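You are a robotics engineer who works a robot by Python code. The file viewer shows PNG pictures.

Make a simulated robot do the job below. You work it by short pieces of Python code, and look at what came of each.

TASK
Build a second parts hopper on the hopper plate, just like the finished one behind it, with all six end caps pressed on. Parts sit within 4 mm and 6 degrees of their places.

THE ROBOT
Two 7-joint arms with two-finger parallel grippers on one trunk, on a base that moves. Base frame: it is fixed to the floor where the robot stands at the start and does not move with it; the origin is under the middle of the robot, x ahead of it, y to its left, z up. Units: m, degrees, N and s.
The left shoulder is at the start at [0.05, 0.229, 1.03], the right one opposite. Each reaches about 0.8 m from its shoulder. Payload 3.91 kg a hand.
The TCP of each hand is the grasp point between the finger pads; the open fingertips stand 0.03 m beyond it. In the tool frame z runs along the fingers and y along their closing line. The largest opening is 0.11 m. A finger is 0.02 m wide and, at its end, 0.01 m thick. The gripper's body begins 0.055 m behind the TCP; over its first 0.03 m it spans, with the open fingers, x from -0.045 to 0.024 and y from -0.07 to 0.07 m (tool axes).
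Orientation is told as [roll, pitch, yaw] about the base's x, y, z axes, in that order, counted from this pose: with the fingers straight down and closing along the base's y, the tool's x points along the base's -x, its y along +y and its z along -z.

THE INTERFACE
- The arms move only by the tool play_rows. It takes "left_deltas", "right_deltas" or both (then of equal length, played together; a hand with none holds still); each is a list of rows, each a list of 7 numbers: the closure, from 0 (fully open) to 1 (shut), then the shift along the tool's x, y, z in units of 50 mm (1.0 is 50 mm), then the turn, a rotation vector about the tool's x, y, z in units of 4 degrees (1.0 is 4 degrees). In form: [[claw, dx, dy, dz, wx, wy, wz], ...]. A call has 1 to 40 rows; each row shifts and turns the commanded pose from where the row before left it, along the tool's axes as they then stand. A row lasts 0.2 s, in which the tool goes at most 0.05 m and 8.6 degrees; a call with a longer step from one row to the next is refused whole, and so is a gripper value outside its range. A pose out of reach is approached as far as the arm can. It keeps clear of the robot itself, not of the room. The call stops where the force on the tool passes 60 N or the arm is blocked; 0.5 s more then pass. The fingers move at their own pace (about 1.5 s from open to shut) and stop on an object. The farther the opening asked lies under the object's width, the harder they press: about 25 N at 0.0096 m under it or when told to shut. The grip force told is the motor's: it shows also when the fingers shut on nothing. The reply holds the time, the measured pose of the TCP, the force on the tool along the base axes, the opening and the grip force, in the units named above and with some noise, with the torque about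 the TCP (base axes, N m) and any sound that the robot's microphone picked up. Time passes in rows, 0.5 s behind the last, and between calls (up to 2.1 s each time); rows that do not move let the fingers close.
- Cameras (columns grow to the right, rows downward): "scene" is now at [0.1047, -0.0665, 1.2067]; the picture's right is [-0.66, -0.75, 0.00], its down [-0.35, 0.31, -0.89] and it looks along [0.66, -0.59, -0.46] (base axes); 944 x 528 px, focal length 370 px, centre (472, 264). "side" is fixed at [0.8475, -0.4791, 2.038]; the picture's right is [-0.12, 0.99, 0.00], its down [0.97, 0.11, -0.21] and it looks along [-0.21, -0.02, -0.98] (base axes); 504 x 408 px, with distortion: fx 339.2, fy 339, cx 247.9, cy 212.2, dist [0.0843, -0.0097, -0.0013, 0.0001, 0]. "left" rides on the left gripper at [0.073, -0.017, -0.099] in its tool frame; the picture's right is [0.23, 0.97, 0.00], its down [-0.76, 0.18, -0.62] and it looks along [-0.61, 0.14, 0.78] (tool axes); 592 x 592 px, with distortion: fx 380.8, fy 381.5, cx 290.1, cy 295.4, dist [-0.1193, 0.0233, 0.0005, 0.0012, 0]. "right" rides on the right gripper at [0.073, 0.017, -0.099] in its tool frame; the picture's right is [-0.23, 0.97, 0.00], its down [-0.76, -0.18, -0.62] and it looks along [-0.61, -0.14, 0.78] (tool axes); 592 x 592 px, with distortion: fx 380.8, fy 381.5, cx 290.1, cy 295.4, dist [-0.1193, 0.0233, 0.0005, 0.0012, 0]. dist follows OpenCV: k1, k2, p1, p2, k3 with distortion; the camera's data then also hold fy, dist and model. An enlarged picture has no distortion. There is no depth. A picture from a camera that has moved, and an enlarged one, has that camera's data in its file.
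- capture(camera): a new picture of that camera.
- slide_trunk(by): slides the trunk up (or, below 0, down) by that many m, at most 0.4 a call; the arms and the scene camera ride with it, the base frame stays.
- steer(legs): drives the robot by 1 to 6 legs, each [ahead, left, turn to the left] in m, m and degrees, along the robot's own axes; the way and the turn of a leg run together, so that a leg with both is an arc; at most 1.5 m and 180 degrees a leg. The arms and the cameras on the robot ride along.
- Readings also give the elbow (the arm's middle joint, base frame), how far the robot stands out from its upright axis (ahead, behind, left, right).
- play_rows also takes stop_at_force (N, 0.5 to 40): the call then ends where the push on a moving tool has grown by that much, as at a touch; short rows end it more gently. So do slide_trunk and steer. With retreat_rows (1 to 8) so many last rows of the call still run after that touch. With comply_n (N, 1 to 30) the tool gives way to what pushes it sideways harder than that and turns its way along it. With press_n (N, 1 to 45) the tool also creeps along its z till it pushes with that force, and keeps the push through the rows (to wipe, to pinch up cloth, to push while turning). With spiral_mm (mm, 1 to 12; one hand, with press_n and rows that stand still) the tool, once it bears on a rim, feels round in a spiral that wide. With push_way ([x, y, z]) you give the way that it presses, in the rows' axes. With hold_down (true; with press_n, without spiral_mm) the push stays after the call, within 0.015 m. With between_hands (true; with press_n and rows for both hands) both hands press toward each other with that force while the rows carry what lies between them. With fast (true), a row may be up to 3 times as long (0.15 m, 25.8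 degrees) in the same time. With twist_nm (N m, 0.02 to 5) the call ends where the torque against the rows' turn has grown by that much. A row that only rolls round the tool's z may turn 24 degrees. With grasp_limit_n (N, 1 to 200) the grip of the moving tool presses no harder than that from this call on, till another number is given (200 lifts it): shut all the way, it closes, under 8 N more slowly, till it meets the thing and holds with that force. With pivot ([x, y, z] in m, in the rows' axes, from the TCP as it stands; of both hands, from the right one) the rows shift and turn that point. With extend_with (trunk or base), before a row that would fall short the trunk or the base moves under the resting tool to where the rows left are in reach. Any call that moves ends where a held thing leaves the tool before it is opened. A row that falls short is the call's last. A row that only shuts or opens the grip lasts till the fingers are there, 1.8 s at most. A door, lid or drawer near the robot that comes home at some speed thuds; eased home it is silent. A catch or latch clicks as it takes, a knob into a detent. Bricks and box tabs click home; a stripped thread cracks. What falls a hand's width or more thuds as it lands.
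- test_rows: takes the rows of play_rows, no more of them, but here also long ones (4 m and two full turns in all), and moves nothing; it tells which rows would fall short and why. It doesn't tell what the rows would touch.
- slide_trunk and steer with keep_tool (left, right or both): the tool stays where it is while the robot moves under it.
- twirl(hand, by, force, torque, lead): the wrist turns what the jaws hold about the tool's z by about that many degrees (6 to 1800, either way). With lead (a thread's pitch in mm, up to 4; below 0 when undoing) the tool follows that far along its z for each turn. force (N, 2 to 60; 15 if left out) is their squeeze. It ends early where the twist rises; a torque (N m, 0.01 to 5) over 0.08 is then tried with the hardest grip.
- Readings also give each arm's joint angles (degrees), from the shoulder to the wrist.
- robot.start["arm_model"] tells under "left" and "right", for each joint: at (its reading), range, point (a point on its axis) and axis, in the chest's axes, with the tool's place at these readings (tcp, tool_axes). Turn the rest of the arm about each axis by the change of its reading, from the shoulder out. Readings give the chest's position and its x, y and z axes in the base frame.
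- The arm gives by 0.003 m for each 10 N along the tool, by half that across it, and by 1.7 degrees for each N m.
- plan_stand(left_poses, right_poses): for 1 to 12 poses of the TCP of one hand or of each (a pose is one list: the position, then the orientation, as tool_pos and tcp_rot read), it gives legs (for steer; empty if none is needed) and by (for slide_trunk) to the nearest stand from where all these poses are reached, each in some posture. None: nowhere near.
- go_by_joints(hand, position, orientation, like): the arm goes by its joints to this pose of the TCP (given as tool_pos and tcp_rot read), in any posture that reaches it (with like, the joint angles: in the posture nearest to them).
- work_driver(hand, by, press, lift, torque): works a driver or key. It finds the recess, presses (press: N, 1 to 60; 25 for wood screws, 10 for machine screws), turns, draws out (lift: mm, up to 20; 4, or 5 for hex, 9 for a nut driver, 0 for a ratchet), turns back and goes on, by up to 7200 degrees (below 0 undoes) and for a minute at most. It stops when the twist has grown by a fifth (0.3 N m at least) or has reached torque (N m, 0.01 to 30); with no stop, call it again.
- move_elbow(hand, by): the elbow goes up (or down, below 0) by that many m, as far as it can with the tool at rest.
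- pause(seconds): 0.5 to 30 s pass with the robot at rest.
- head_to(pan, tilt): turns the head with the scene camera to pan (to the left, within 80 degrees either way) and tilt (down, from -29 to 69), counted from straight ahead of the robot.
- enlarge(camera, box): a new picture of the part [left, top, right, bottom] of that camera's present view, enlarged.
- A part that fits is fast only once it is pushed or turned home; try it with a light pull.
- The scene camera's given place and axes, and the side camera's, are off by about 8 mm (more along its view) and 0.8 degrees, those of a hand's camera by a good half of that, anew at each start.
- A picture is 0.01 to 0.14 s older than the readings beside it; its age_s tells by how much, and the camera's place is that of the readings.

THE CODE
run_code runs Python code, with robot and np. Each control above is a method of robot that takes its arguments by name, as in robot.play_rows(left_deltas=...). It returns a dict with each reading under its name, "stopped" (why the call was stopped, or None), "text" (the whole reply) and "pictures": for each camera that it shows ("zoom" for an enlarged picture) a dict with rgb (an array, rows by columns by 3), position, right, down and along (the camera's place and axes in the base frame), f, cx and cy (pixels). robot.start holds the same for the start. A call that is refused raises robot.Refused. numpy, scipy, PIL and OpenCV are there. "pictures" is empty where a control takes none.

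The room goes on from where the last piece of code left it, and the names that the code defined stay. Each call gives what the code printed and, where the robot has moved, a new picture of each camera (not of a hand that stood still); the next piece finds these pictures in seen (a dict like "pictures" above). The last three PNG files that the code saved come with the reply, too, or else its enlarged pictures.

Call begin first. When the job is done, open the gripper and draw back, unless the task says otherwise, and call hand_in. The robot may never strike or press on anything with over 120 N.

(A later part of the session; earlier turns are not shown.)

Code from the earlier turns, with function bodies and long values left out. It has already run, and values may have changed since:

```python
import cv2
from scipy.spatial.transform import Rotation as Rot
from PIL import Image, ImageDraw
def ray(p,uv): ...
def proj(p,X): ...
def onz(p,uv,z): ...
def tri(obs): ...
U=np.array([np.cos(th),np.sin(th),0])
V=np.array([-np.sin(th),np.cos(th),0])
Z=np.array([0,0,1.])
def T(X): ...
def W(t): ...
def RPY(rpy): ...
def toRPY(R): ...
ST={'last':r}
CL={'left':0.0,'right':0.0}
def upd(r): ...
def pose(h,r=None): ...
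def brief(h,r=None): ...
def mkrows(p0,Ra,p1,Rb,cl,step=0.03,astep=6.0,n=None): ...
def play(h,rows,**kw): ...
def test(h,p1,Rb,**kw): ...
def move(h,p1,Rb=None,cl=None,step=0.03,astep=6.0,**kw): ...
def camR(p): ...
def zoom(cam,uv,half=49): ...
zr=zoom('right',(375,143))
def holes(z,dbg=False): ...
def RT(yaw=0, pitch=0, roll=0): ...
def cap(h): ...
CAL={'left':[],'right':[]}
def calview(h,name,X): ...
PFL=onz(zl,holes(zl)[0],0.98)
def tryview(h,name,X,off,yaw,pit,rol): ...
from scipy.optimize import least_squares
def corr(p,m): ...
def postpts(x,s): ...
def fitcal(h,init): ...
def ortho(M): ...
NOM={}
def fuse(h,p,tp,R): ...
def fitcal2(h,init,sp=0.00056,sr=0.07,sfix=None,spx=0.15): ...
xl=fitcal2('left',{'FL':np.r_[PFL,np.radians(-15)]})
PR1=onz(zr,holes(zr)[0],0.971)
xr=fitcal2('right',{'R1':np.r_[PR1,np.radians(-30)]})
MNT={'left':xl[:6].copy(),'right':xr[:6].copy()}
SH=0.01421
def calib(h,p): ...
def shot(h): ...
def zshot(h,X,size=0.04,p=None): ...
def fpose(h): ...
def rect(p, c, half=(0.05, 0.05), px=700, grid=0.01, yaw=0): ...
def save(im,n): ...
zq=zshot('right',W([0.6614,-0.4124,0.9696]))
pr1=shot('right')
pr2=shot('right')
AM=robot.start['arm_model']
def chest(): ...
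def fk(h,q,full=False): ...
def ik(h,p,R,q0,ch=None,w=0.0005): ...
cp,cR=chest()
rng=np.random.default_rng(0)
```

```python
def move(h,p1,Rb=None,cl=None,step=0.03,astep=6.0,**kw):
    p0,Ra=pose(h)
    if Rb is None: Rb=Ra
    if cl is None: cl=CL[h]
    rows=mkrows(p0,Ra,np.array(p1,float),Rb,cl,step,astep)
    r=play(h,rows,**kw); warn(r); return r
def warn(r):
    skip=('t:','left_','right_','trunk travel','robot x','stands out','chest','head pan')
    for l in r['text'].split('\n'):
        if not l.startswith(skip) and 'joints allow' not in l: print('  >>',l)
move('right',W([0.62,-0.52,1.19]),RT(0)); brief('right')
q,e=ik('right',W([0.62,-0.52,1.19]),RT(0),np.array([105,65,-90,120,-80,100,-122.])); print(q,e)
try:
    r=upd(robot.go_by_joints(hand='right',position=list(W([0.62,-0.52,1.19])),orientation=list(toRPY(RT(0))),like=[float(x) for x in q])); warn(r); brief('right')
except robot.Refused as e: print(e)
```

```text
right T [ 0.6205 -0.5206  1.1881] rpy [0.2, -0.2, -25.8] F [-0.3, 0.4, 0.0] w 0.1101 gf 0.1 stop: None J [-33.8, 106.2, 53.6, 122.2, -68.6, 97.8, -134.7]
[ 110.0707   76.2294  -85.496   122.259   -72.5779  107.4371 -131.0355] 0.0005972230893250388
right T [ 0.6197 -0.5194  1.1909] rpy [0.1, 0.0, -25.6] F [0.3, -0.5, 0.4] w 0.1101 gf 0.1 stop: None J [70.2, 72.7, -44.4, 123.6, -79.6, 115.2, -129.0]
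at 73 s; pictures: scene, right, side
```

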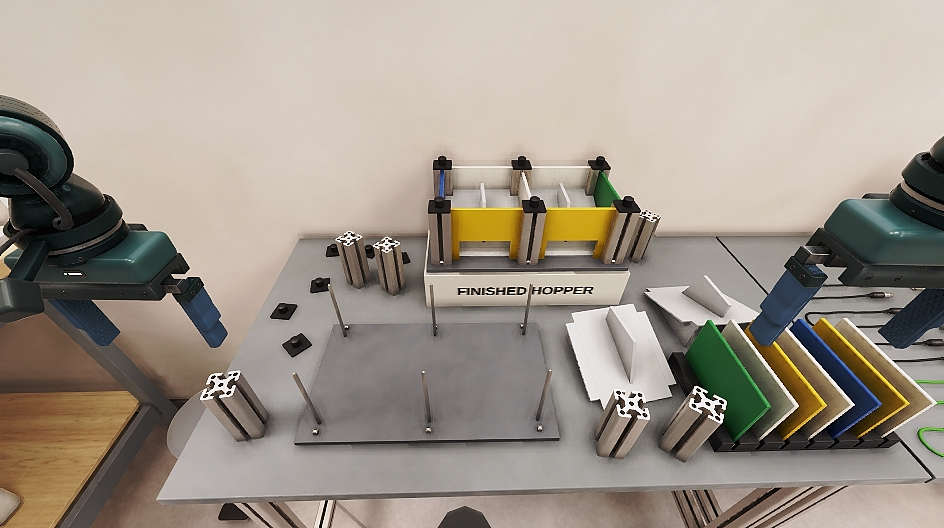

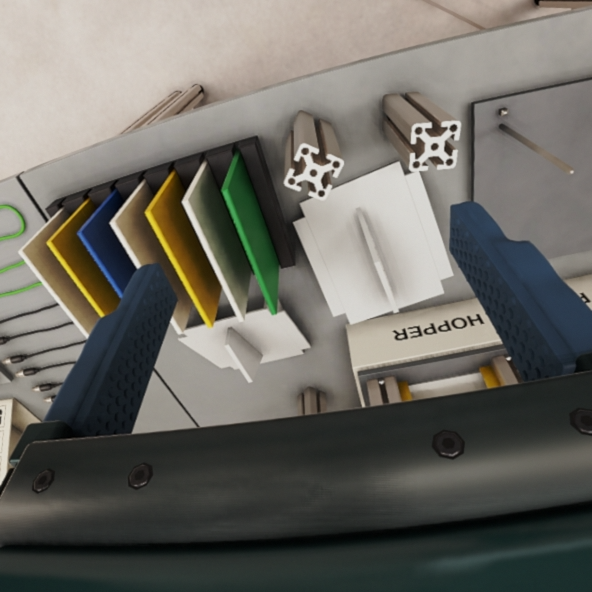

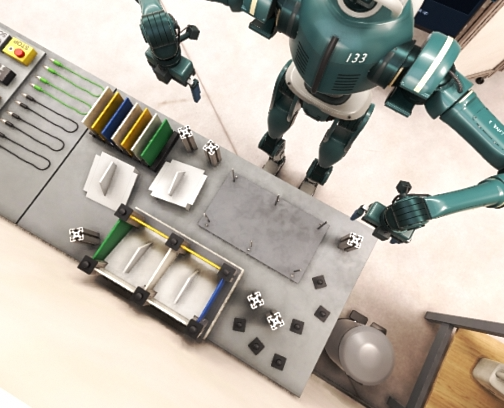

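```python
move('right',W([0.62,-0.48,1.15]),RT(0))
r=upd(robot.steer(legs=[[0.10,0.03,0]]));warn(r);print(T(r['chest position']),r['robot x, y, heading'],r['stands out'])
move('right',W([0.72,-0.28,1.10]),RT(0)); brief('right')
move('left',W([0.72,0.0,1.10]),RT(0)); brief('left')
r=upd(robot.head_to(pan=0,tilt=48))
pr1=shot('right');pl1=shot('left')
```

```text
[ 0.3811 -0.1661  1.2715] [0.2712, -0.3141, -25.5] [0.428, 0.295, 0.589, 0.582]
right T [ 0.7215 -0.2803  1.1033] rpy [0.0, 0.0, -25.6] F [-0.2, -0.5, 0.4] w 0.1101 gf 0.1 stop: None J [84.5, 38.8, -77.7, 126.0, -88.2, 99.7, -92.9]
left T [ 0.7191 -0.0033  1.1008] rpy [0.1, 0.2, -25.4] F [0.7, -0.1, 0.3] w 0.1101 gf 0.0 stop: None J [85.5, 49.5, -78.4, 129.5, -86.8, 98.3, -100.0]
at 79 s; pictures: scene, right, left, side
```

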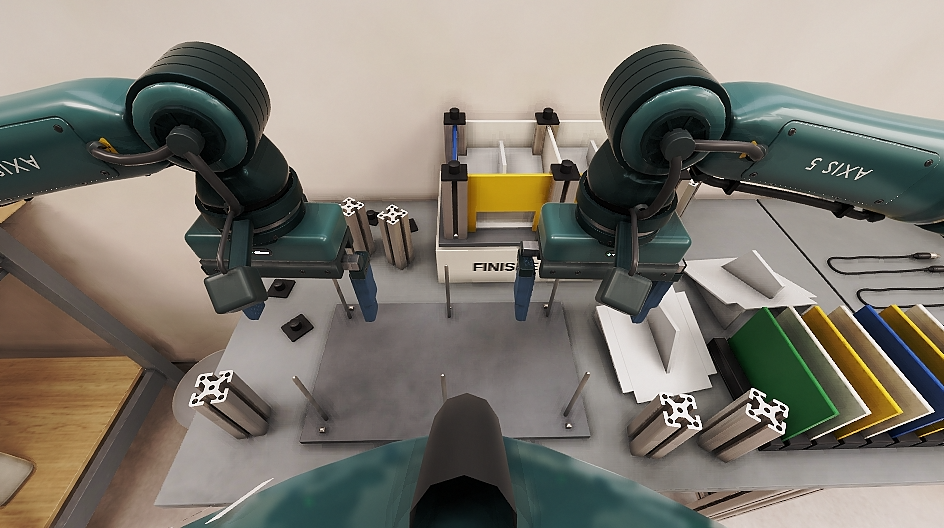

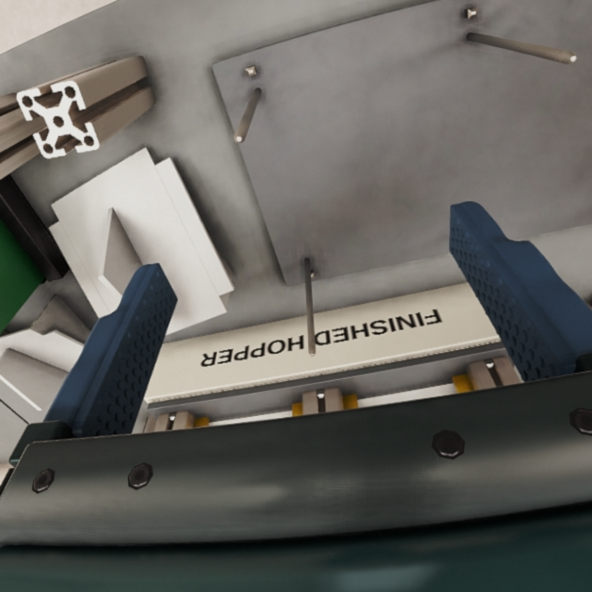

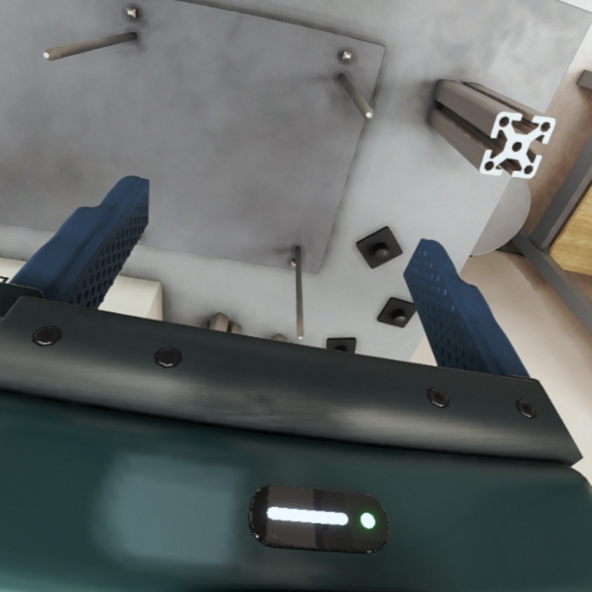

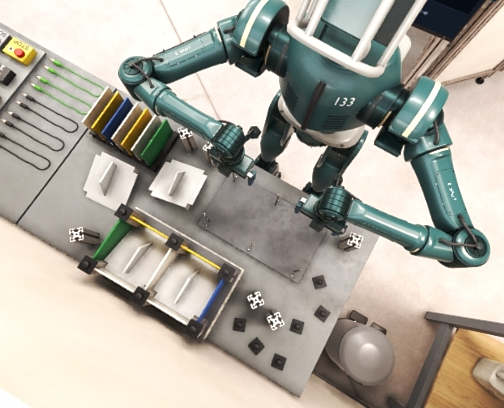

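```python
ZP=0.9696
def postmeas(h,X,z=ZP,size=0.04):
    zq=zshot(h,X,size); hh=holes(zq)
    if hh is None: return None
    P=np.array([onz(zq,u,z) for u in hh]); c=P.mean(0); d=P[1:]-c
    a=np.degrees(np.angle(np.mean(np.exp(4j*(np.arctan2(d@V,d@U)-np.pi/4)))))/4
    s=np.linalg.norm(d,axis=1).mean()/np.sqrt(2)
    return T(c),a,s
print(postmeas('left',W([0.678,0.139,ZP])),postmeas('right',W([0.6614,-0.4124,ZP])))
tipFM,e=tri([(pr1,(574,59)),(pl1,(46,55))]);print(T(tipFM),e)
keyFM,e=tri([(pr1,(471,13)),(pl1,(132,12))]);print(T(keyFM),e)
ft,e=tri([(pr1,(470,37)),(pl1,(135,37))]);print(T(ft),e)
z1=zshot('left',tipFM,0.02);z2=zshot('right',tipFM,0.02);z3=zshot('left',ft,0.02);z4=zshot('right',ft,0.02)
save(np.hstack([z1['rgb'],z2['rgb']]),'a');save(np.hstack([z3['rgb'],z4['rgb']]),'b')
```

```text
(array([0.6787, 0.1385, 0.9696]), np.float64(10.51641430869428), np.float64(0.014216043191673206)) (array([ 0.6612, -0.4131,  0.9696]), np.float64(-6.435716738672906), np.float64(0.014213839522707689))
[ 0.6874 -0.1367  0.9963] [0.0001, 0.0001]
[ 0.6709 -0.1375  0.8665] [0.0, 0.0]
[ 0.6883 -0.1362  0.8613] [0.0005, 0.0005]
at 79 s; pictures: a.png, b.png
```

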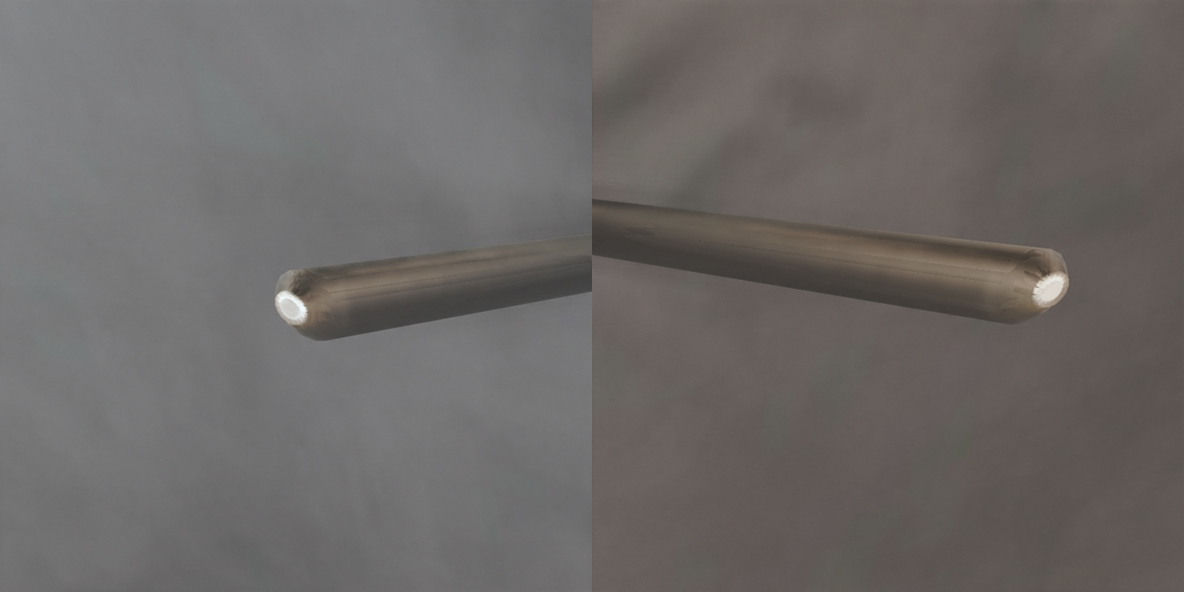

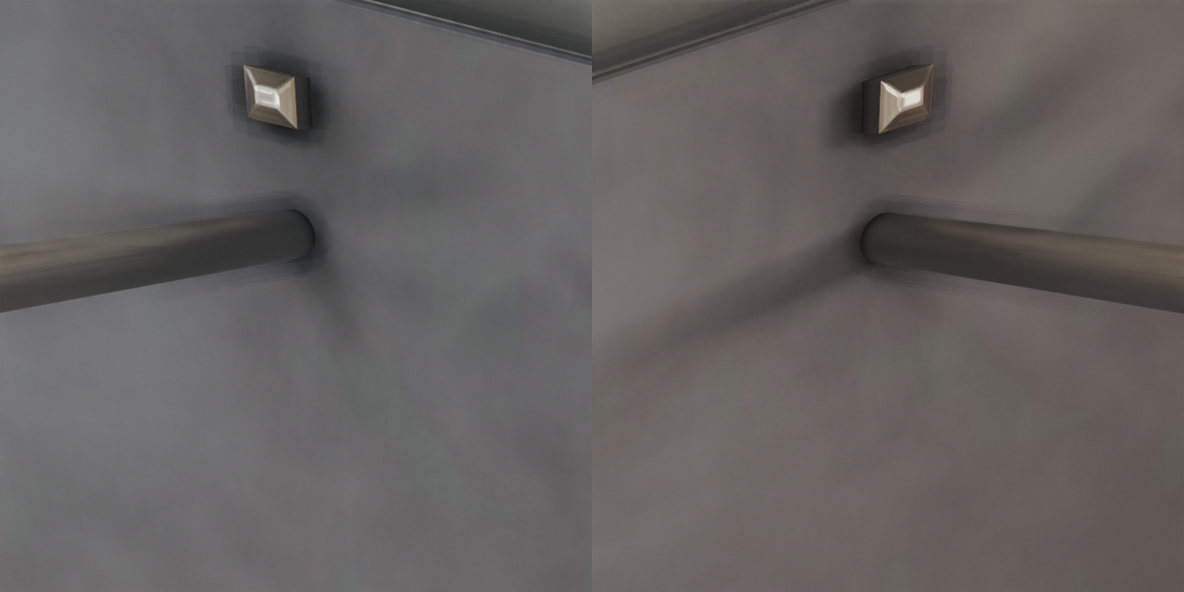

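```python
from scipy import ndimage as ndi
def tipdet(zq,X,rad=0.005):
    uv=proj(zq,X)[0]; sc_=zq['f']/np.linalg.norm(X-zq['position'])
    g=cv2.GaussianBlur(cv2.cvtColor(np.ascontiguousarray(zq['rgb']),cv2.COLOR_RGB2GRAY).astype(np.float32),(0,0),1.0)
    yy,xx=np.mgrid[:g.shape[0],:g.shape[1]]; m=np.hypot(xx-uv[0],yy-uv[1])<rad*sc_
    if m.sum()<10: return None
    mx=g[m].max(); bg=np.median(g[m])
    if mx-bg<35: return None
    lab,n=ndi.label((g>bg+(mx-bg)*0.65)&m); k=1+np.argmax(ndi.sum(np.ones_like(g),lab,range(1,n+1)))
    cy,cx=ndi.center_of_mass(lab==k); area=(lab==k).sum()/sc_**2*1e6
    return np.array([cx,cy]),area
ZT=0.9963
RODS={'FM':tipFM,'FR':onz(pr1,(238,139),ZT),'BR':onz(pr1,(312,351),ZT),'FL':onz(pl1,(369,115),ZT),'BL':onz(pl1,(301,336),ZT)}
RODS['BM']=(RODS['BL']+RODS['BR'])/2
for k,v in RODS.items(): print(k,T(v))
TOBS={k:[] for k in RODS}
def visible(h,p,X):
    uv=proj(p,X)[0]
    d=X-p['position']
    if d@p['along']<0.05: return False
    if not(20<uv[0]<572 and 20<uv[1]): return False
    if h=='left':
        if uv[1]>290+uv[0]*0.13: return False
        if uv[0]<160 and uv[1]>165: return False
        if uv[0]>395 and uv[1]>228: return False
    else:
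        if uv[1]>430-uv[0]*0.125: return False
        if uv[0]<190 and uv[1]>250: return False
        if uv[0]>438 and uv[1]>190: return False
    return True
crops=[]
def looktips(h):
    p=shot(h)
    for k,X in RODS.items():
        if not visible(h,p,X) or np.linalg.norm(X-p['position'])>0.33: continue
        zq=zshot(h,X,0.02,p); d=tipdet(zq,X)
        if d is None: continue
        uv,area=d
        if 2<area<9: TOBS[k].append(({a:b for a,b in zq.items() if a!='rgb'},uv))
        print(h,k,T(onz(zq,uv,ZT)),round(area,1))
looktips('left');looktips('right')
for (l,yl),(rr,yr) in [(((0.86,0.02,1.08),0),((0.86,-0.28,1.08),0)),(((0.84,-0.05,1.08),-20),((0.80,-0.33,1.08),-40)),(((0.82,0.05,1.08),40),((0.84,-0.2,1.08),20)),(((0.70,0.05,1.07),30),((0.70,-0.2,1.07),0))]:
    if rr[1]>-0.25: 
        move('left',W(l),RT(yl)); move('right',W(rr),RT(yr))
    else:
        move('right',W(rr),RT(yr)); move('left',W(l),RT(yl))
    looktips('left');looktips('right')
for k in RODS:
    if len(TOBS[k])>1:
        X,e=tri(TOBS[k]); print(k,T(X),e)
```

```text
FM [ 0.6874 -0.1367  0.9963]
FR [ 0.6927 -0.3067  0.9963]
BR [ 0.8575 -0.2998  0.9963]
FL [0.6818 0.0328 0.9963]
BL [0.8488 0.0385 0.9963]
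BM [ 0.8531 -0.1306  0.9963]
left FM [ 0.6875 -0.1366  0.9963] 10.7
left FL [0.6816 0.0325 0.9963] 5.2
right FR [ 0.6925 -0.306   0.9963] 3.5
right BR [ 0.8579 -0.3035  0.9963] 12.6
left BL [0.851  0.0391 0.9963] 4.1
right BR [ 0.8617 -0.3001  0.9963] 2.0
left BL [0.8504 0.039  0.9963] 3.1
right BR [ 0.8623 -0.2995  0.9963] 2.1
left BL [0.8496 0.0391 0.9963] 2.0
right BR [ 0.8617 -0.2997  0.9963] 1.8
right BM [ 0.8557 -0.1312  0.9963] 0.7
left FL [0.6815 0.0333 0.9963] 4.5
right FM [ 0.6869 -0.137   0.9963] 5.5
FL [0.6843 0.0361 0.9816] [0.0001, 0.0001]
BL [0.8512 0.0397 0.994 ] [0.0006, 0.0002, 0.0007]
at 93 s; pictures: scene, right, left, side, 198_zoom.png, 200_zoom.png, 201_zoom.png
```

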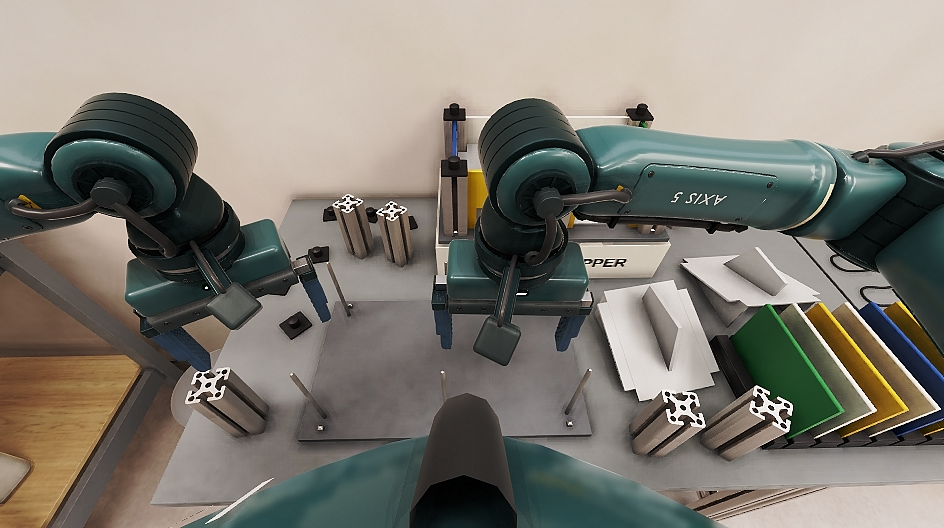

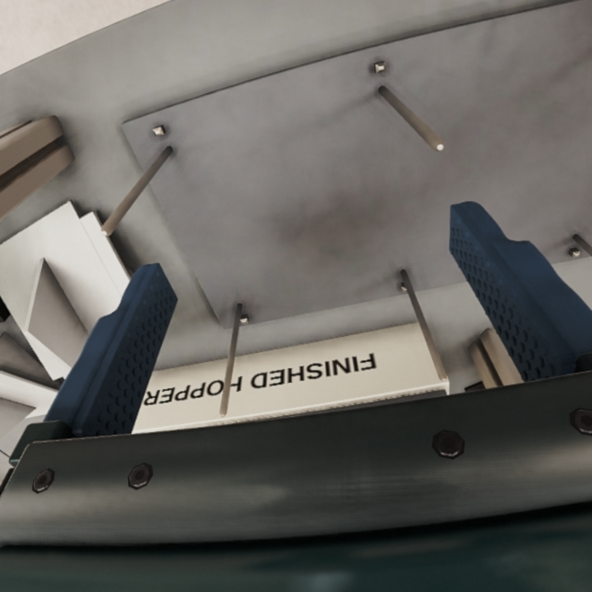

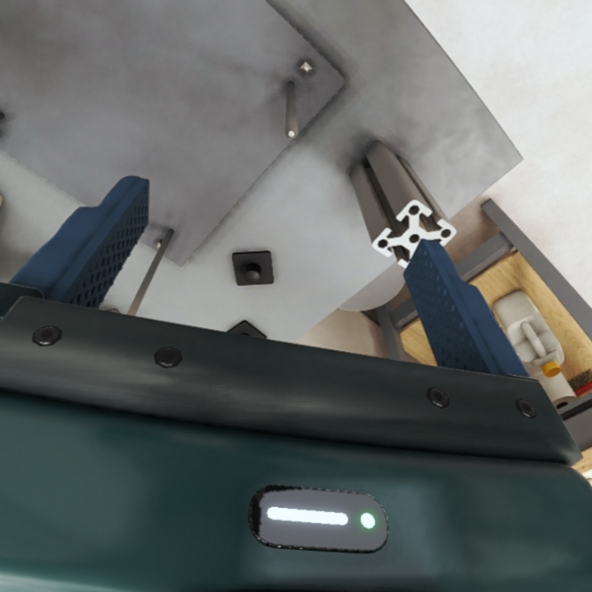

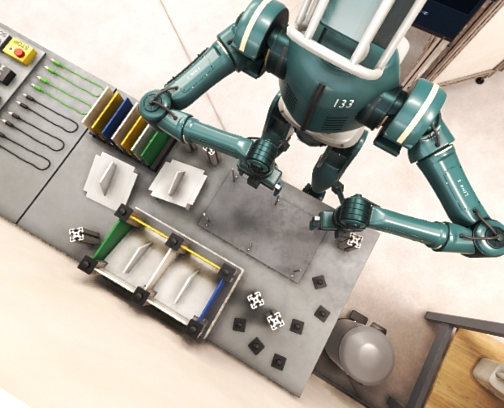

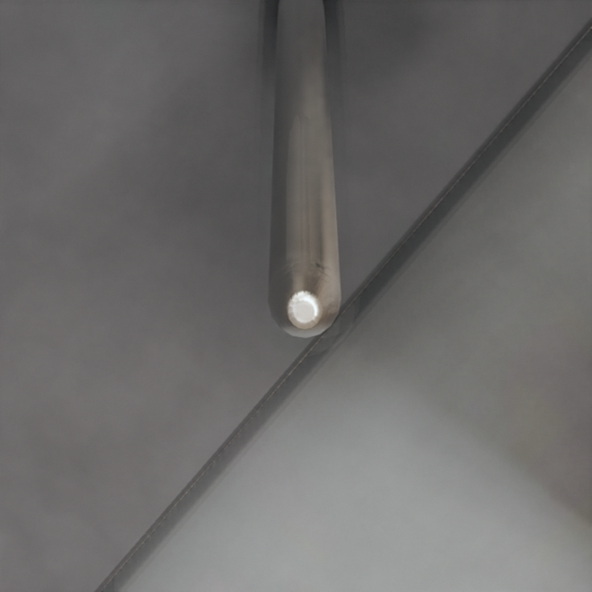

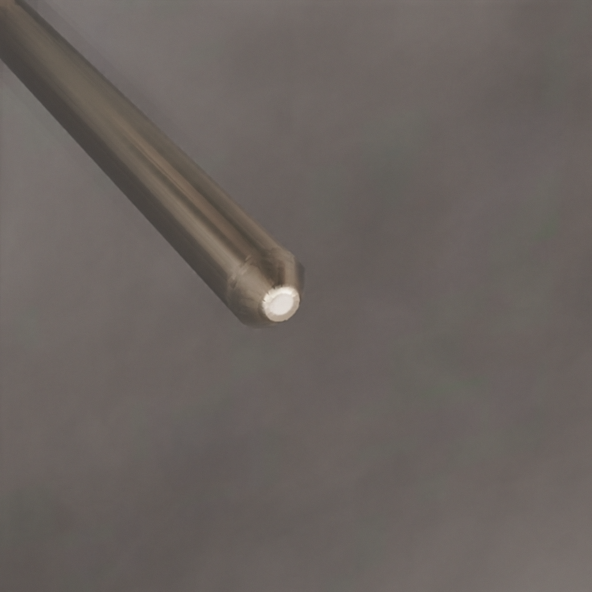

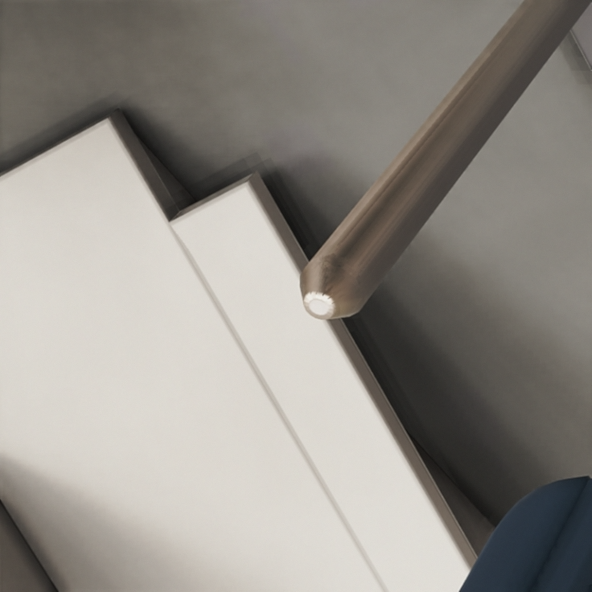

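```python
meas={'FL':(0.6816,0.0329),'FM':(0.6872,-0.1368),'FR':(0.6925,-0.3060),'BL':(0.8503,0.0391),'BR':(0.8619,-0.2998)}
GI={'FL':(-.5,1),'FM':(-.5,0),'FR':(-.5,-1),'BL':(.5,1),'BM':(.5,0),'BR':(.5,-1)}
def gp(x,g):
    c,s=np.cos(x[3]),np.sin(x[3]); return x[:2]+x[2]*np.array([c*g[0]-s*g[1],s*g[0]+c*g[1]])
s=least_squares(lambda x:np.concatenate([gp(x,GI[k])-meas[k] for k in meas]),[0.77,-0.13,0.17,0.03]); GRID=s.x; print(GRID,np.degrees(GRID[3]),s.fun*1000)
PY=np.degrees(GRID[3])
ROD={k:gp(GRID,GI[k]) for k in GI}; print(ROD)
move('right',W([0.72,-0.38,1.10]),RT(0))
move('left',W([0.678,0.139,1.03]),RT(10.5),cl=0.35)
def drel(h,d,rv=(0,0,0),n=1,cl=None,tail=0,**kw):
    # d: shift in table axes (m), rv: turn in table axes (deg)
    p0,Ra=pose(h); cl=CL[h] if cl is None else cl
    Rb=Rot.from_rotvec(W(np.radians(rv))).as_matrix()@Ra
    rows=mkrows(p0,Ra,p0+W(np.array(d,float)),Rb,cl,n=n)+[[cl,0,0,0,0,0,0]]*tail
    r=play(h,rows,**kw); warn(r); return r
def relpost(h,X):
    # post top in tool axes, from the picture alone (PnP)
    zq=zshot(h,X); hh=holes(zq); tm,Rm=zq['tool']
    P=np.array([onz(zq,u,X[2]) for u in hh]); c=P.mean(0); d=P[1:]-c
    a=np.angle(np.mean(np.exp(4j*(np.arctan2(d[:,1],d[:,0])-np.pi/4))))/4
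    def f(x):
        uv=proj(zq,postpts(x,SH)); cc=uv[1:]-uv[0]; dd=hh[1:]-hh[0]
        idx=[np.argmin(np.linalg.norm(dd-ci,axis=1)) for ci in cc]
        return (uv-np.vstack([hh[0],hh[1:][idx]])).ravel()
    s=least_squares(f,np.r_[c,a],x_scale=1e-3)
    return s.x[:3],np.degrees(s.x[3])+25.5,tm,Rm,s.fun.std()
X=W([0.678,0.139,ZP])
for d in [None,(0.002,0,0),(0,0.002,0),(0,0,0),(-0.002,-0.002,0),(0,0,-0.01),(0.0005,0,0)]:
    if d is not None: drel('left',d)
    c,a,tm,Rm,e=relpost('left',X); print(d,T(tm-c)*1000,round(a,2),T(tm),T(pose('left')[0]),toRPY(Rm),round(e,2))
```

```text
[ 0.7716 -0.1335  0.1694  0.0341] 1.9537792939932492 [-0.4154  0.0154 -0.2385  0.3692  0.2385  0.2231  0.2308 -0.4077  0.1846 -0.2   ]
{'FL': array([0.6812, 0.0329]), 'FM': array([ 0.687 , -0.1364]), 'FR': array([ 0.6927, -0.3058]), 'BL': array([0.8505, 0.0387]), 'BM': array([ 0.8563, -0.1307]), 'BR': array([ 0.8621, -0.3   ])}
None [-0.8549 -0.5791 59.8333] 10.43 [0.6773 0.1383 1.0293] [0.6778 0.1392 1.0293] [  0.2045  -0.0596 -15.4753] 0.04
(0.002, 0, 0) [ 1.7771 -1.3171 59.6268] 10.43 [0.6799 0.1374 1.0295] [0.6805 0.1377 1.03  ] [  0.1984  -0.0123 -15.443 ] 0.05
(0, 0.002, 0) [ 1.726   0.7968 59.8381] 10.41 [0.6797 0.1401 1.0292] [0.6793 0.1402 1.0291] [  0.2056  -0.0253 -15.447 ] 0.05
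(0, 0, 0) [ 1.7682  0.7644 59.8205] 10.46 [0.6797 0.1401 1.0292] [0.6794 0.1401 1.0291] [  0.2059  -0.022  -15.3947] 0.05
(-0.002, -0.002, 0) [ 0.2978 -1.5287 59.7994] 10.44 [0.679  0.1377 1.0299] [0.6788 0.1374 1.0302] [  0.1619  -0.0613 -15.4346] 0.04
(0, 0, -0.01) [ 0.5046 -2.7822 50.4369] 10.45 [0.6782 0.1361 1.0197] [0.6779 0.1361 1.0187] [  0.1676  -0.0267 -15.4312] 0.05
(0.0005, 0, 0) [ 0.3354 -3.0343 50.4042] 10.44 [0.6781 0.136  1.0197] [0.6778 0.1359 1.0187] [  0.1711  -0.0776 -15.4349] 0.05
at 99 s; pictures: scene, right, left, side, 218_zoom.png, 221_zoom.png, 224_zoom.png
```

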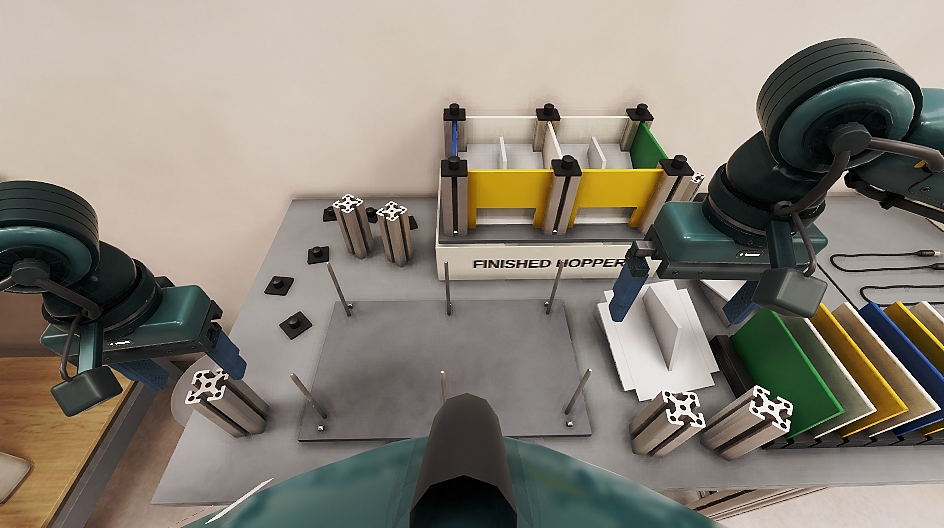

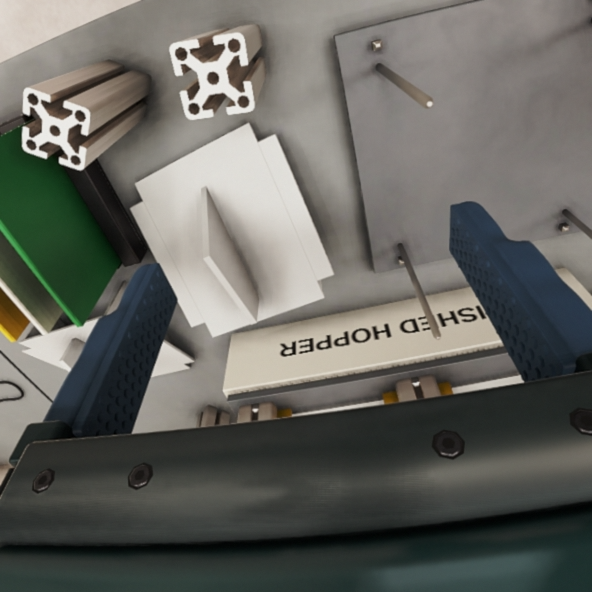

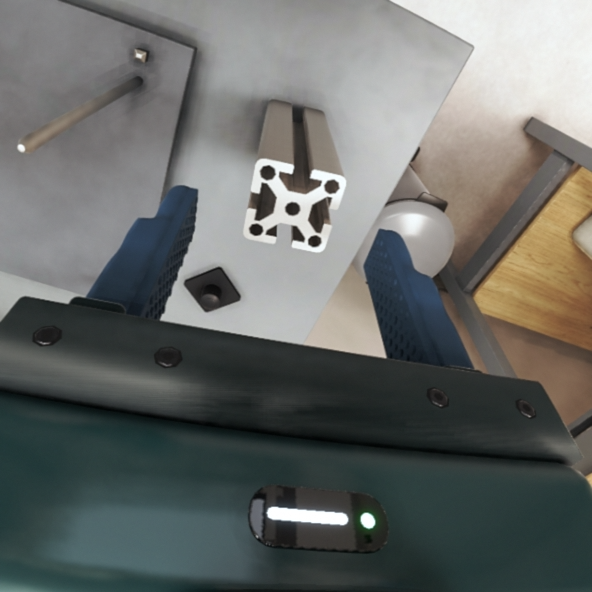

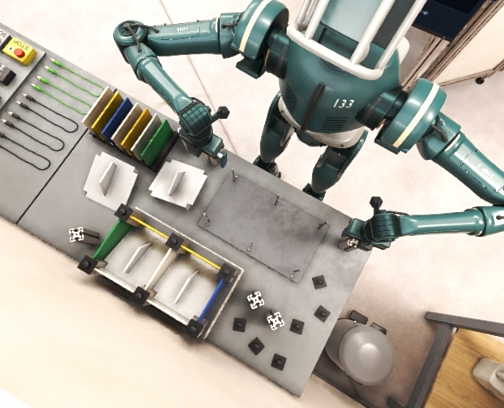

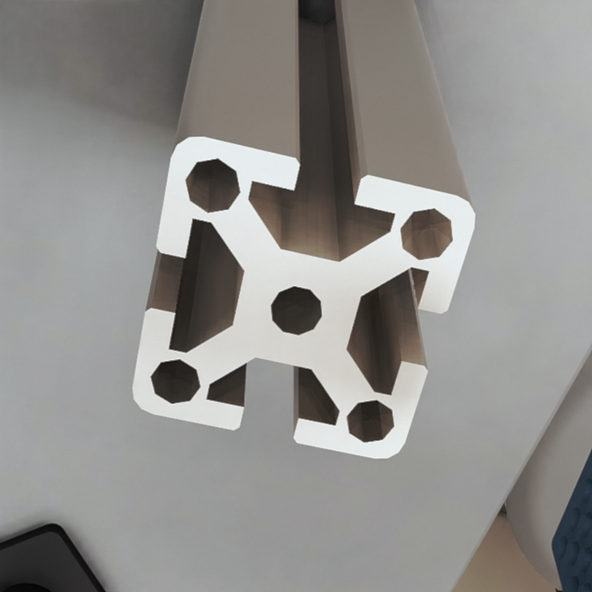

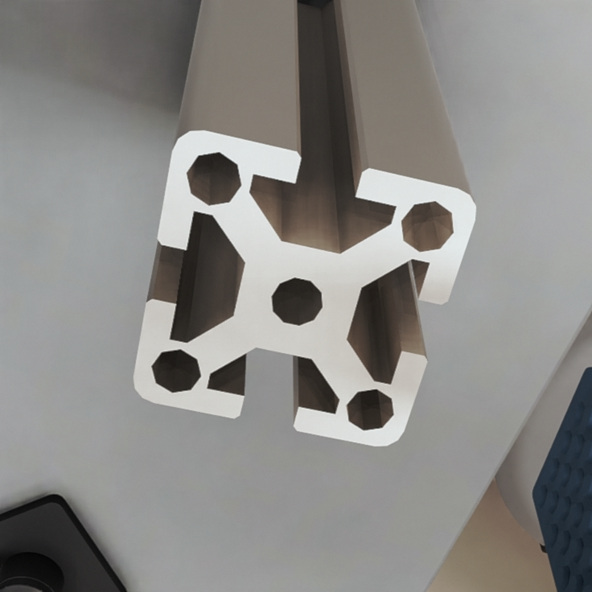

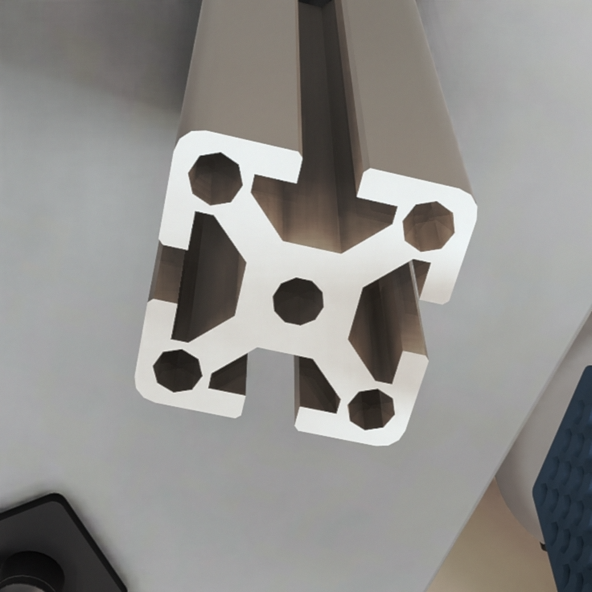

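```python
def rerr(Ra,Rb): return np.degrees(np.linalg.norm(Rot.from_matrix(Ra.T@Rb).as_rotvec()))
def fine(h,p,R,tol=0.0007,atol=0.3,it=5,ztol=None,verbose=True,**kw):
    for i in range(it+1):
        tm,Rm=fpose(h); e=p-tm; a=rerr(Rm,R)
        if (np.hypot(e[0],e[1])<tol and abs(e[2])<(ztol or 2*tol) and a<atol) or i==it: break
        r=play(h,mkrows(tm,Rm,p,R,CL[h],step=0.02),**kw); warn(r)
        if r['stopped']: break
    if verbose: print('fine',h,i,'err mm',T(e)*1000,'deg',round(a,2))
    return tm,Rm
def grip(h,cl,n=2,**kw):
    r=play(h,[[cl,0,0,0,0,0,0]]*n,**kw); warn(r); return r
def inhand(h,guess=(0,0,-0.005),sv=None):
    # full PnP of the post top, result in tool axes
    p=shot(h); tm,Rm=p['tool']; zq=zshot(h,tm+Rm@np.array(guess),0.03,p); hh=holes(zq)
    if sv: save(zq['rgb'],sv)
    if hh is None: return None
    q=dict(zq); q['position']=Rm.T@(zq['position']-tm)
    for k in ['right','down','along']: q[k]=Rm.T@zq[k]
    base=postpts(np.zeros(4),SH)
    def f(x):
        uv=proj(q,base@Rot.from_rotvec(x[3:]).as_matrix().T+x[:3]); cc=uv[1:]-uv[0]; dd=hh[1:]-hh[0]
        idx=[np.argmin(np.linalg.norm(dd-ci,axis=1)) for ci in cc]
        return (uv-np.vstack([hh[0],hh[1:][idx]])).ravel()
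    s=least_squares(f,np.r_[guess,0,0,0.],x_scale=1e-3)
    Rp=Rot.from_rotvec(s.x[3:]).as_matrix()
    print('post in tool mm',s.x[:3]*1000,'deg',np.degrees(s.x[3:]),'res',round(s.fun.std(),2),'bottom',(s.x[:3]+Rp@[0,0,0.12])*1000)
    return s.x[:3],Rp
X=W([0.678,0.139,ZP])
fine('left',X+[0,0,0.04],RT(10.45))
move('left',X+[0,0,-0.004],RT(10.45),step=0.01,stop_at_force=8)
fine('left',X+[0,0,-0.004],RT(10.45))
grip('left',1.0);brief('left')
ih=inhand('left',sv='a')
drel('left',(0,0,0.03),n=4,tail=2);brief('left')
ih=inhand('left',sv='b')
```

```text
fine left 5 err mm [-0.3119  0.6276  0.2542] deg 0.11
fine left 2 err mm [ 0.1276 -0.2718 -0.4265] deg 0.08
left T [0.6783 0.14   0.9655] rpy [0.0, -0.1, -15.1] F [0.3, 0.0, 0.8] w 0.0403 gf 25.0 stop: None J [59.8, 81.2, -80.5, 133.8, -107.6, 78.5, -115.6]
left T [0.6794 0.1391 0.997 ] rpy [0.0, -0.1, -15.1] F [0.3, 0.5, -2.5] w 0.0403 gf 25.0 stop: None J [63.0, 82.5, -77.0, 135.7, -102.4, 82.8, -116.0]
at 108 s; pictures: scene, left, side, a.png, b.png
```

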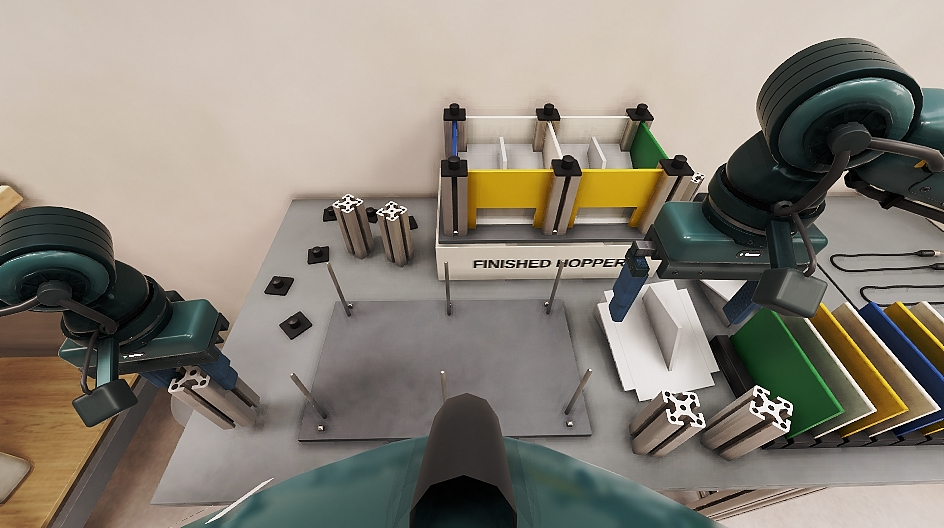

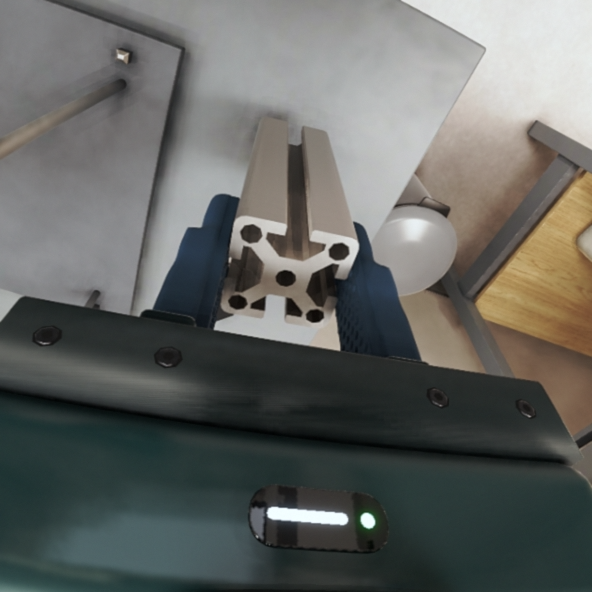

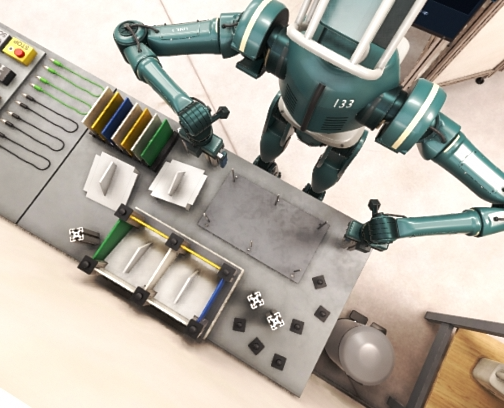

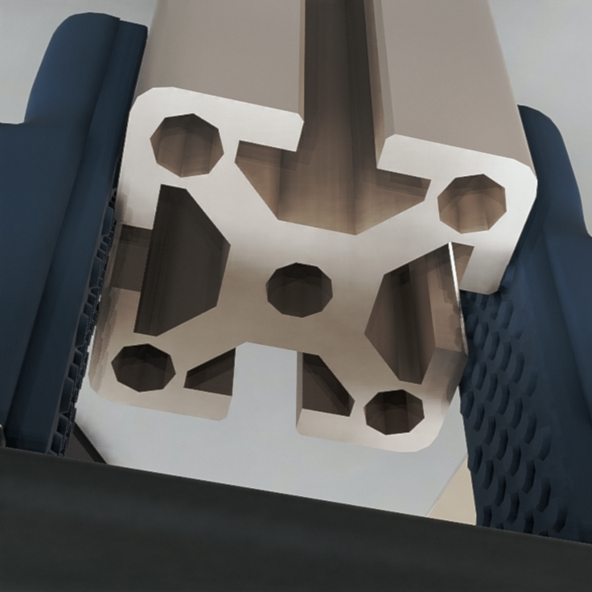

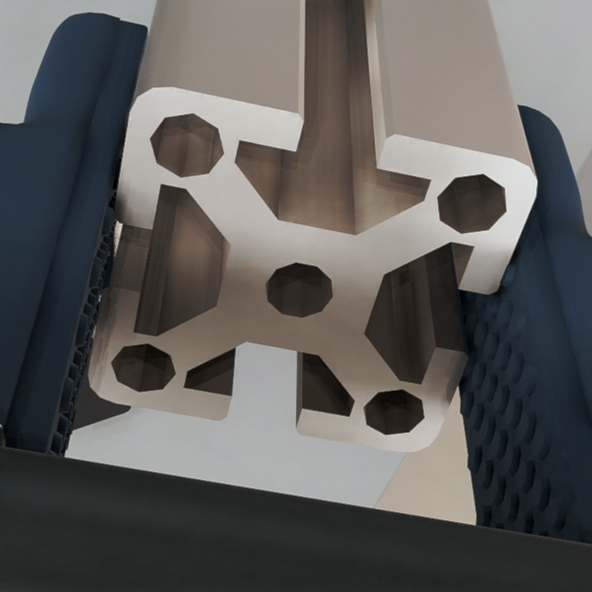

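```python
def seg(a,b,n=12,m=0.1):
    a=np.array(a,float);b=np.array(b,float); t=np.linspace(m,1-m,n)[:,None]
    return a+(b-a)*t, np.tile((b-a)/np.linalg.norm(b-a),(n,1))
def circ(c,r,n=24):
    a=np.linspace(0,2*np.pi,n,endpoint=False)
    return np.array(c)+r*np.stack([np.cos(a),np.sin(a),0*a],1), np.stack([-np.sin(a),np.cos(a),0*a],1)
def cat(L): return np.vstack([l[0] for l in L]),np.vstack([l[1] for l in L])
def totool(p):
    tm,Rm=p['tool']; q=dict(p); q['position']=Rm.T@(p['position']-tm)
    for k in ['right','down','along']: q[k]=Rm.T@p[k]
    return q
def totab(p):
    M=np.stack([U,V,Z]); q=dict(p)
    for k in ['position','right','down','along']: q[k]=M@p[k]
    return q
def edgefit(views,x0,free=(0,1,2,3,4,5),ranges=(0.002,0.001,0.0005),prior=None,sv=None):
    # views: [(pic,(pts,tangents))]; x=[t(3),rotvec(3)] in the pictures' frame
    x=np.array(x0,float); free=list(free)
    ims=[cv2.GaussianBlur(np.ascontiguousarray(p['rgb']).astype(np.float32),(0,0),0.8) for p,_ in views]
    def tr(x,P): return P@Rot.from_rotvec(x[3:6]).as_matrix().T+x[:3]
    for rg in ranges:
        ob=[]
        for (p,(P,Tn)),im in zip(views,ims):
            X=tr(x,P); uv=proj(p,X); t=proj(p,tr(x,P+Tn*1e-4))-uv; t/=np.linalg.norm(t,axis=1)[:,None]+1e-12; nn=np.stack([-t[:,1],t[:,0]],1)
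            s_=p['f']/np.linalg.norm(X-p['position'],axis=1).mean(); k=max(2.0,rg*s_); ss=np.arange(-k,k+0.01,0.25)
            g=uv[:,None,:]+ss[None,:,None]*nn[:,None,:]
            smp=lambda g:cv2.remap(im,g[...,0].astype(np.float32),g[...,1].astype(np.float32),cv2.INTER_LINEAR,borderMode=cv2.BORDER_REPLICATE)
            gr=np.linalg.norm(sum(smp(g+nn[:,None,:]*0.7+t[:,None,:]*o)-smp(g-nn[:,None,:]*0.7+t[:,None,:]*o) for o in(-1.5,0,1.5)),axis=2)/3
            gr=gr*np.exp(-0.5*(ss/k/1.2)**2); j=gr.argmax(1); mx=gr.max(1)
            ok=(mx>3)&(j>0)&(j<len(ss)-1)&(uv>3).all(1)&(uv[:,0]<im.shape[1]-3)&(uv[:,1]<im.shape[0]-3)
            ob.append((p,P[ok],(uv+nn*ss[j][:,None])[ok],nn[ok],s_))
        def f(y):
            xx=x.copy(); xx[free]=y
            o=[((proj(p,tr(xx,P))-m)*nn).sum(1) for p,P,m,nn,s_ in ob]
            if prior is not None: o.append((xx-np.array(x0))[free]/np.array(prior)[free])
            return np.concatenate(o)
        s=least_squares(f,x[free],x_scale=1e-3,loss='cauchy',f_scale=max(0.7,rg*s_/5)); x[free]=s.x
    if sv:
        outs=[]
        for (p,(P,Tn)) in views:
            im=np.ascontiguousarray(p['rgb']).copy()
            for u in proj(p,tr(x,P)): cv2.circle(im,(int(round(u[0]*4)),int(round(u[1]*4))),5,(255,0,0),-1,cv2.LINE_AA,2)
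            outs.append(im)
        save(np.hstack(outs),sv)
    return x,float(np.median(np.abs(s.fun))),float((np.abs(s.fun)<1.0).sum()/sum(len(v[1][0]) for v in views))
PL=0.12
TOPM=cat([circ(c,0.00332) for c in postpts(np.zeros(4),SH)]+[seg((0.02,s*0.0055,0),(0.02,s*0.0165,0),6) for s in(1,-1)])
BOTM=cat([seg((0.02,s*0.0055,PL),(0.02,s*0.0165,PL),8) for s in(1,-1)])
def inhand(h,guess=(0,0,-0.004),sv=None,rv=(0,0,0)):
    p=shot(h); tm,Rm=p['tool']; g=np.array(guess,float)
    z1=totool(zshot(h,tm+Rm@g,0.03,p))
    x,e,fr=edgefit([(z1,TOPM)],np.r_[g,rv],ranges=(0.0015,0.001,0.0005,0.0003))
    b=x[:3]+Rot.from_rotvec(x[3:]).apply([0.02,0,PL])
    z2=totool(zshot(h,tm+Rm@b,0.03,p))
    print('top only',x[:3]*1000,np.degrees(x[3:]),e,fr)
    x,e,fr=edgefit([(z1,TOPM),(z2,BOTM)],x,ranges=(0.001,0.0005,0.0003),sv=sv)
    Rp=Rot.from_rotvec(x[3:]).as_matrix()
    print('post in tool mm',x[:3]*1000,'deg',np.degrees(x[3:]),'res',round(e,2),round(fr,2),'bottom',(x[:3]+Rp@[0,0,PL])*1000)
    return x[:3],Rp
ih=inhand('left',sv='a')
```

```text
top only [ 0.4714  0.0945 -4.0761] [ 0.0545  0.0358 -0.0328] 0.18148362513473718 0.696969696969697
post in tool mm [ 0.466   0.0952 -4.0652] deg [ 0.056   0.0358 -0.0375] res 0.17 0.74 bottom [  0.541   -0.0221 115.9348]
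at 108 s; pictures: a.png
```

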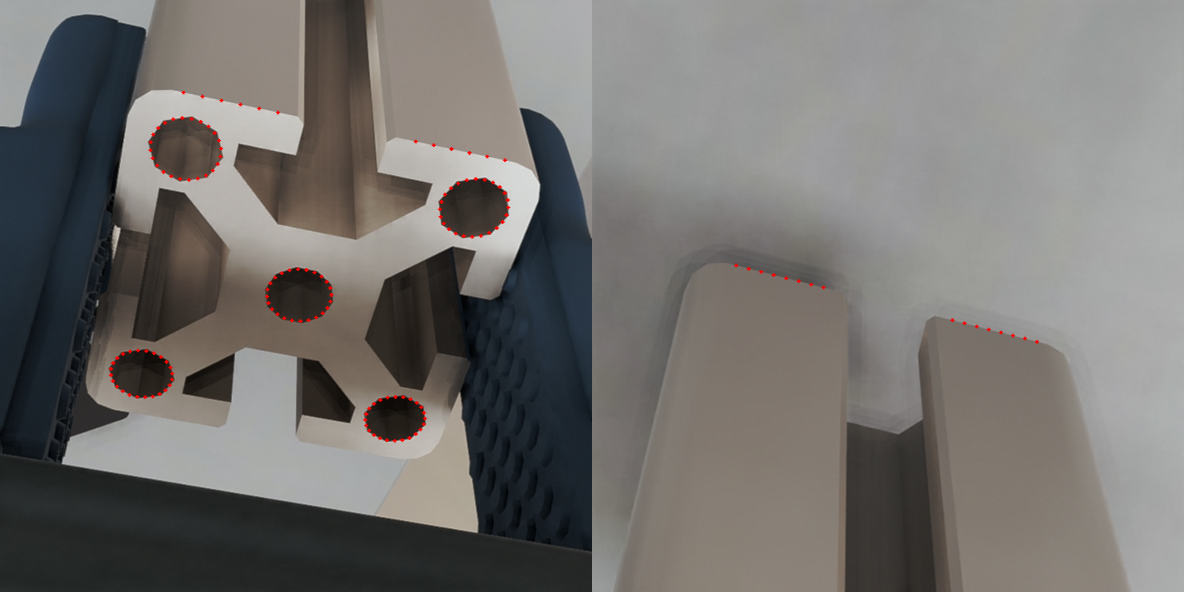

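```python
def place_pose(ih,target,Robj,ref=(0,0,0)):
    # tool pose that puts object point ref at target with object orientation Robj
    t,Rp=ih; R=Robj@Rp.T
    return target-R@(t+Rp@np.array(ref,float)),R
def rodW(k,z): return W([ROD[k][0],ROD[k][1],z])
p0,_=pose('left'); move('left',[p0[0],p0[1],1.135],step=0.025)
p,R=place_pose(ih,rodW('FL',ZT+0.018),RT(PY),(0,0,PL)); move('left',p,R,step=0.02)
p,R=place_pose(ih,rodW('FL',ZT+0.004),RT(PY),(0,0,PL)); fine('left',p,R,tol=0.0006); brief('left')
r=drel('left',(0,0,-0.02),n=8,tail=0,stop_at_force=5); brief('left')
```

```text
fine left 5 err mm [ 0.8388 -1.1045 -1.0033] deg 0.24
left T [0.6808 0.0341 1.1174] rpy [0.3, 0.0, -23.6] F [0.0, 0.2, -1.1] w 0.0403 gf 25.6 stop: None J [85.1, 58.3, -69.5, 137.5, -79.5, 103.2, -98.2]
left T [0.6831 0.0335 1.0947] rpy [0.2, 0.1, -23.6] F [-0.1, -0.5, -2.0] w 0.0403 gf 24.7 stop: None J [82.0, 58.6, -71.4, 137.9, -84.0, 101.2, -98.9]
at 116 s; pictures: scene, left, side
```

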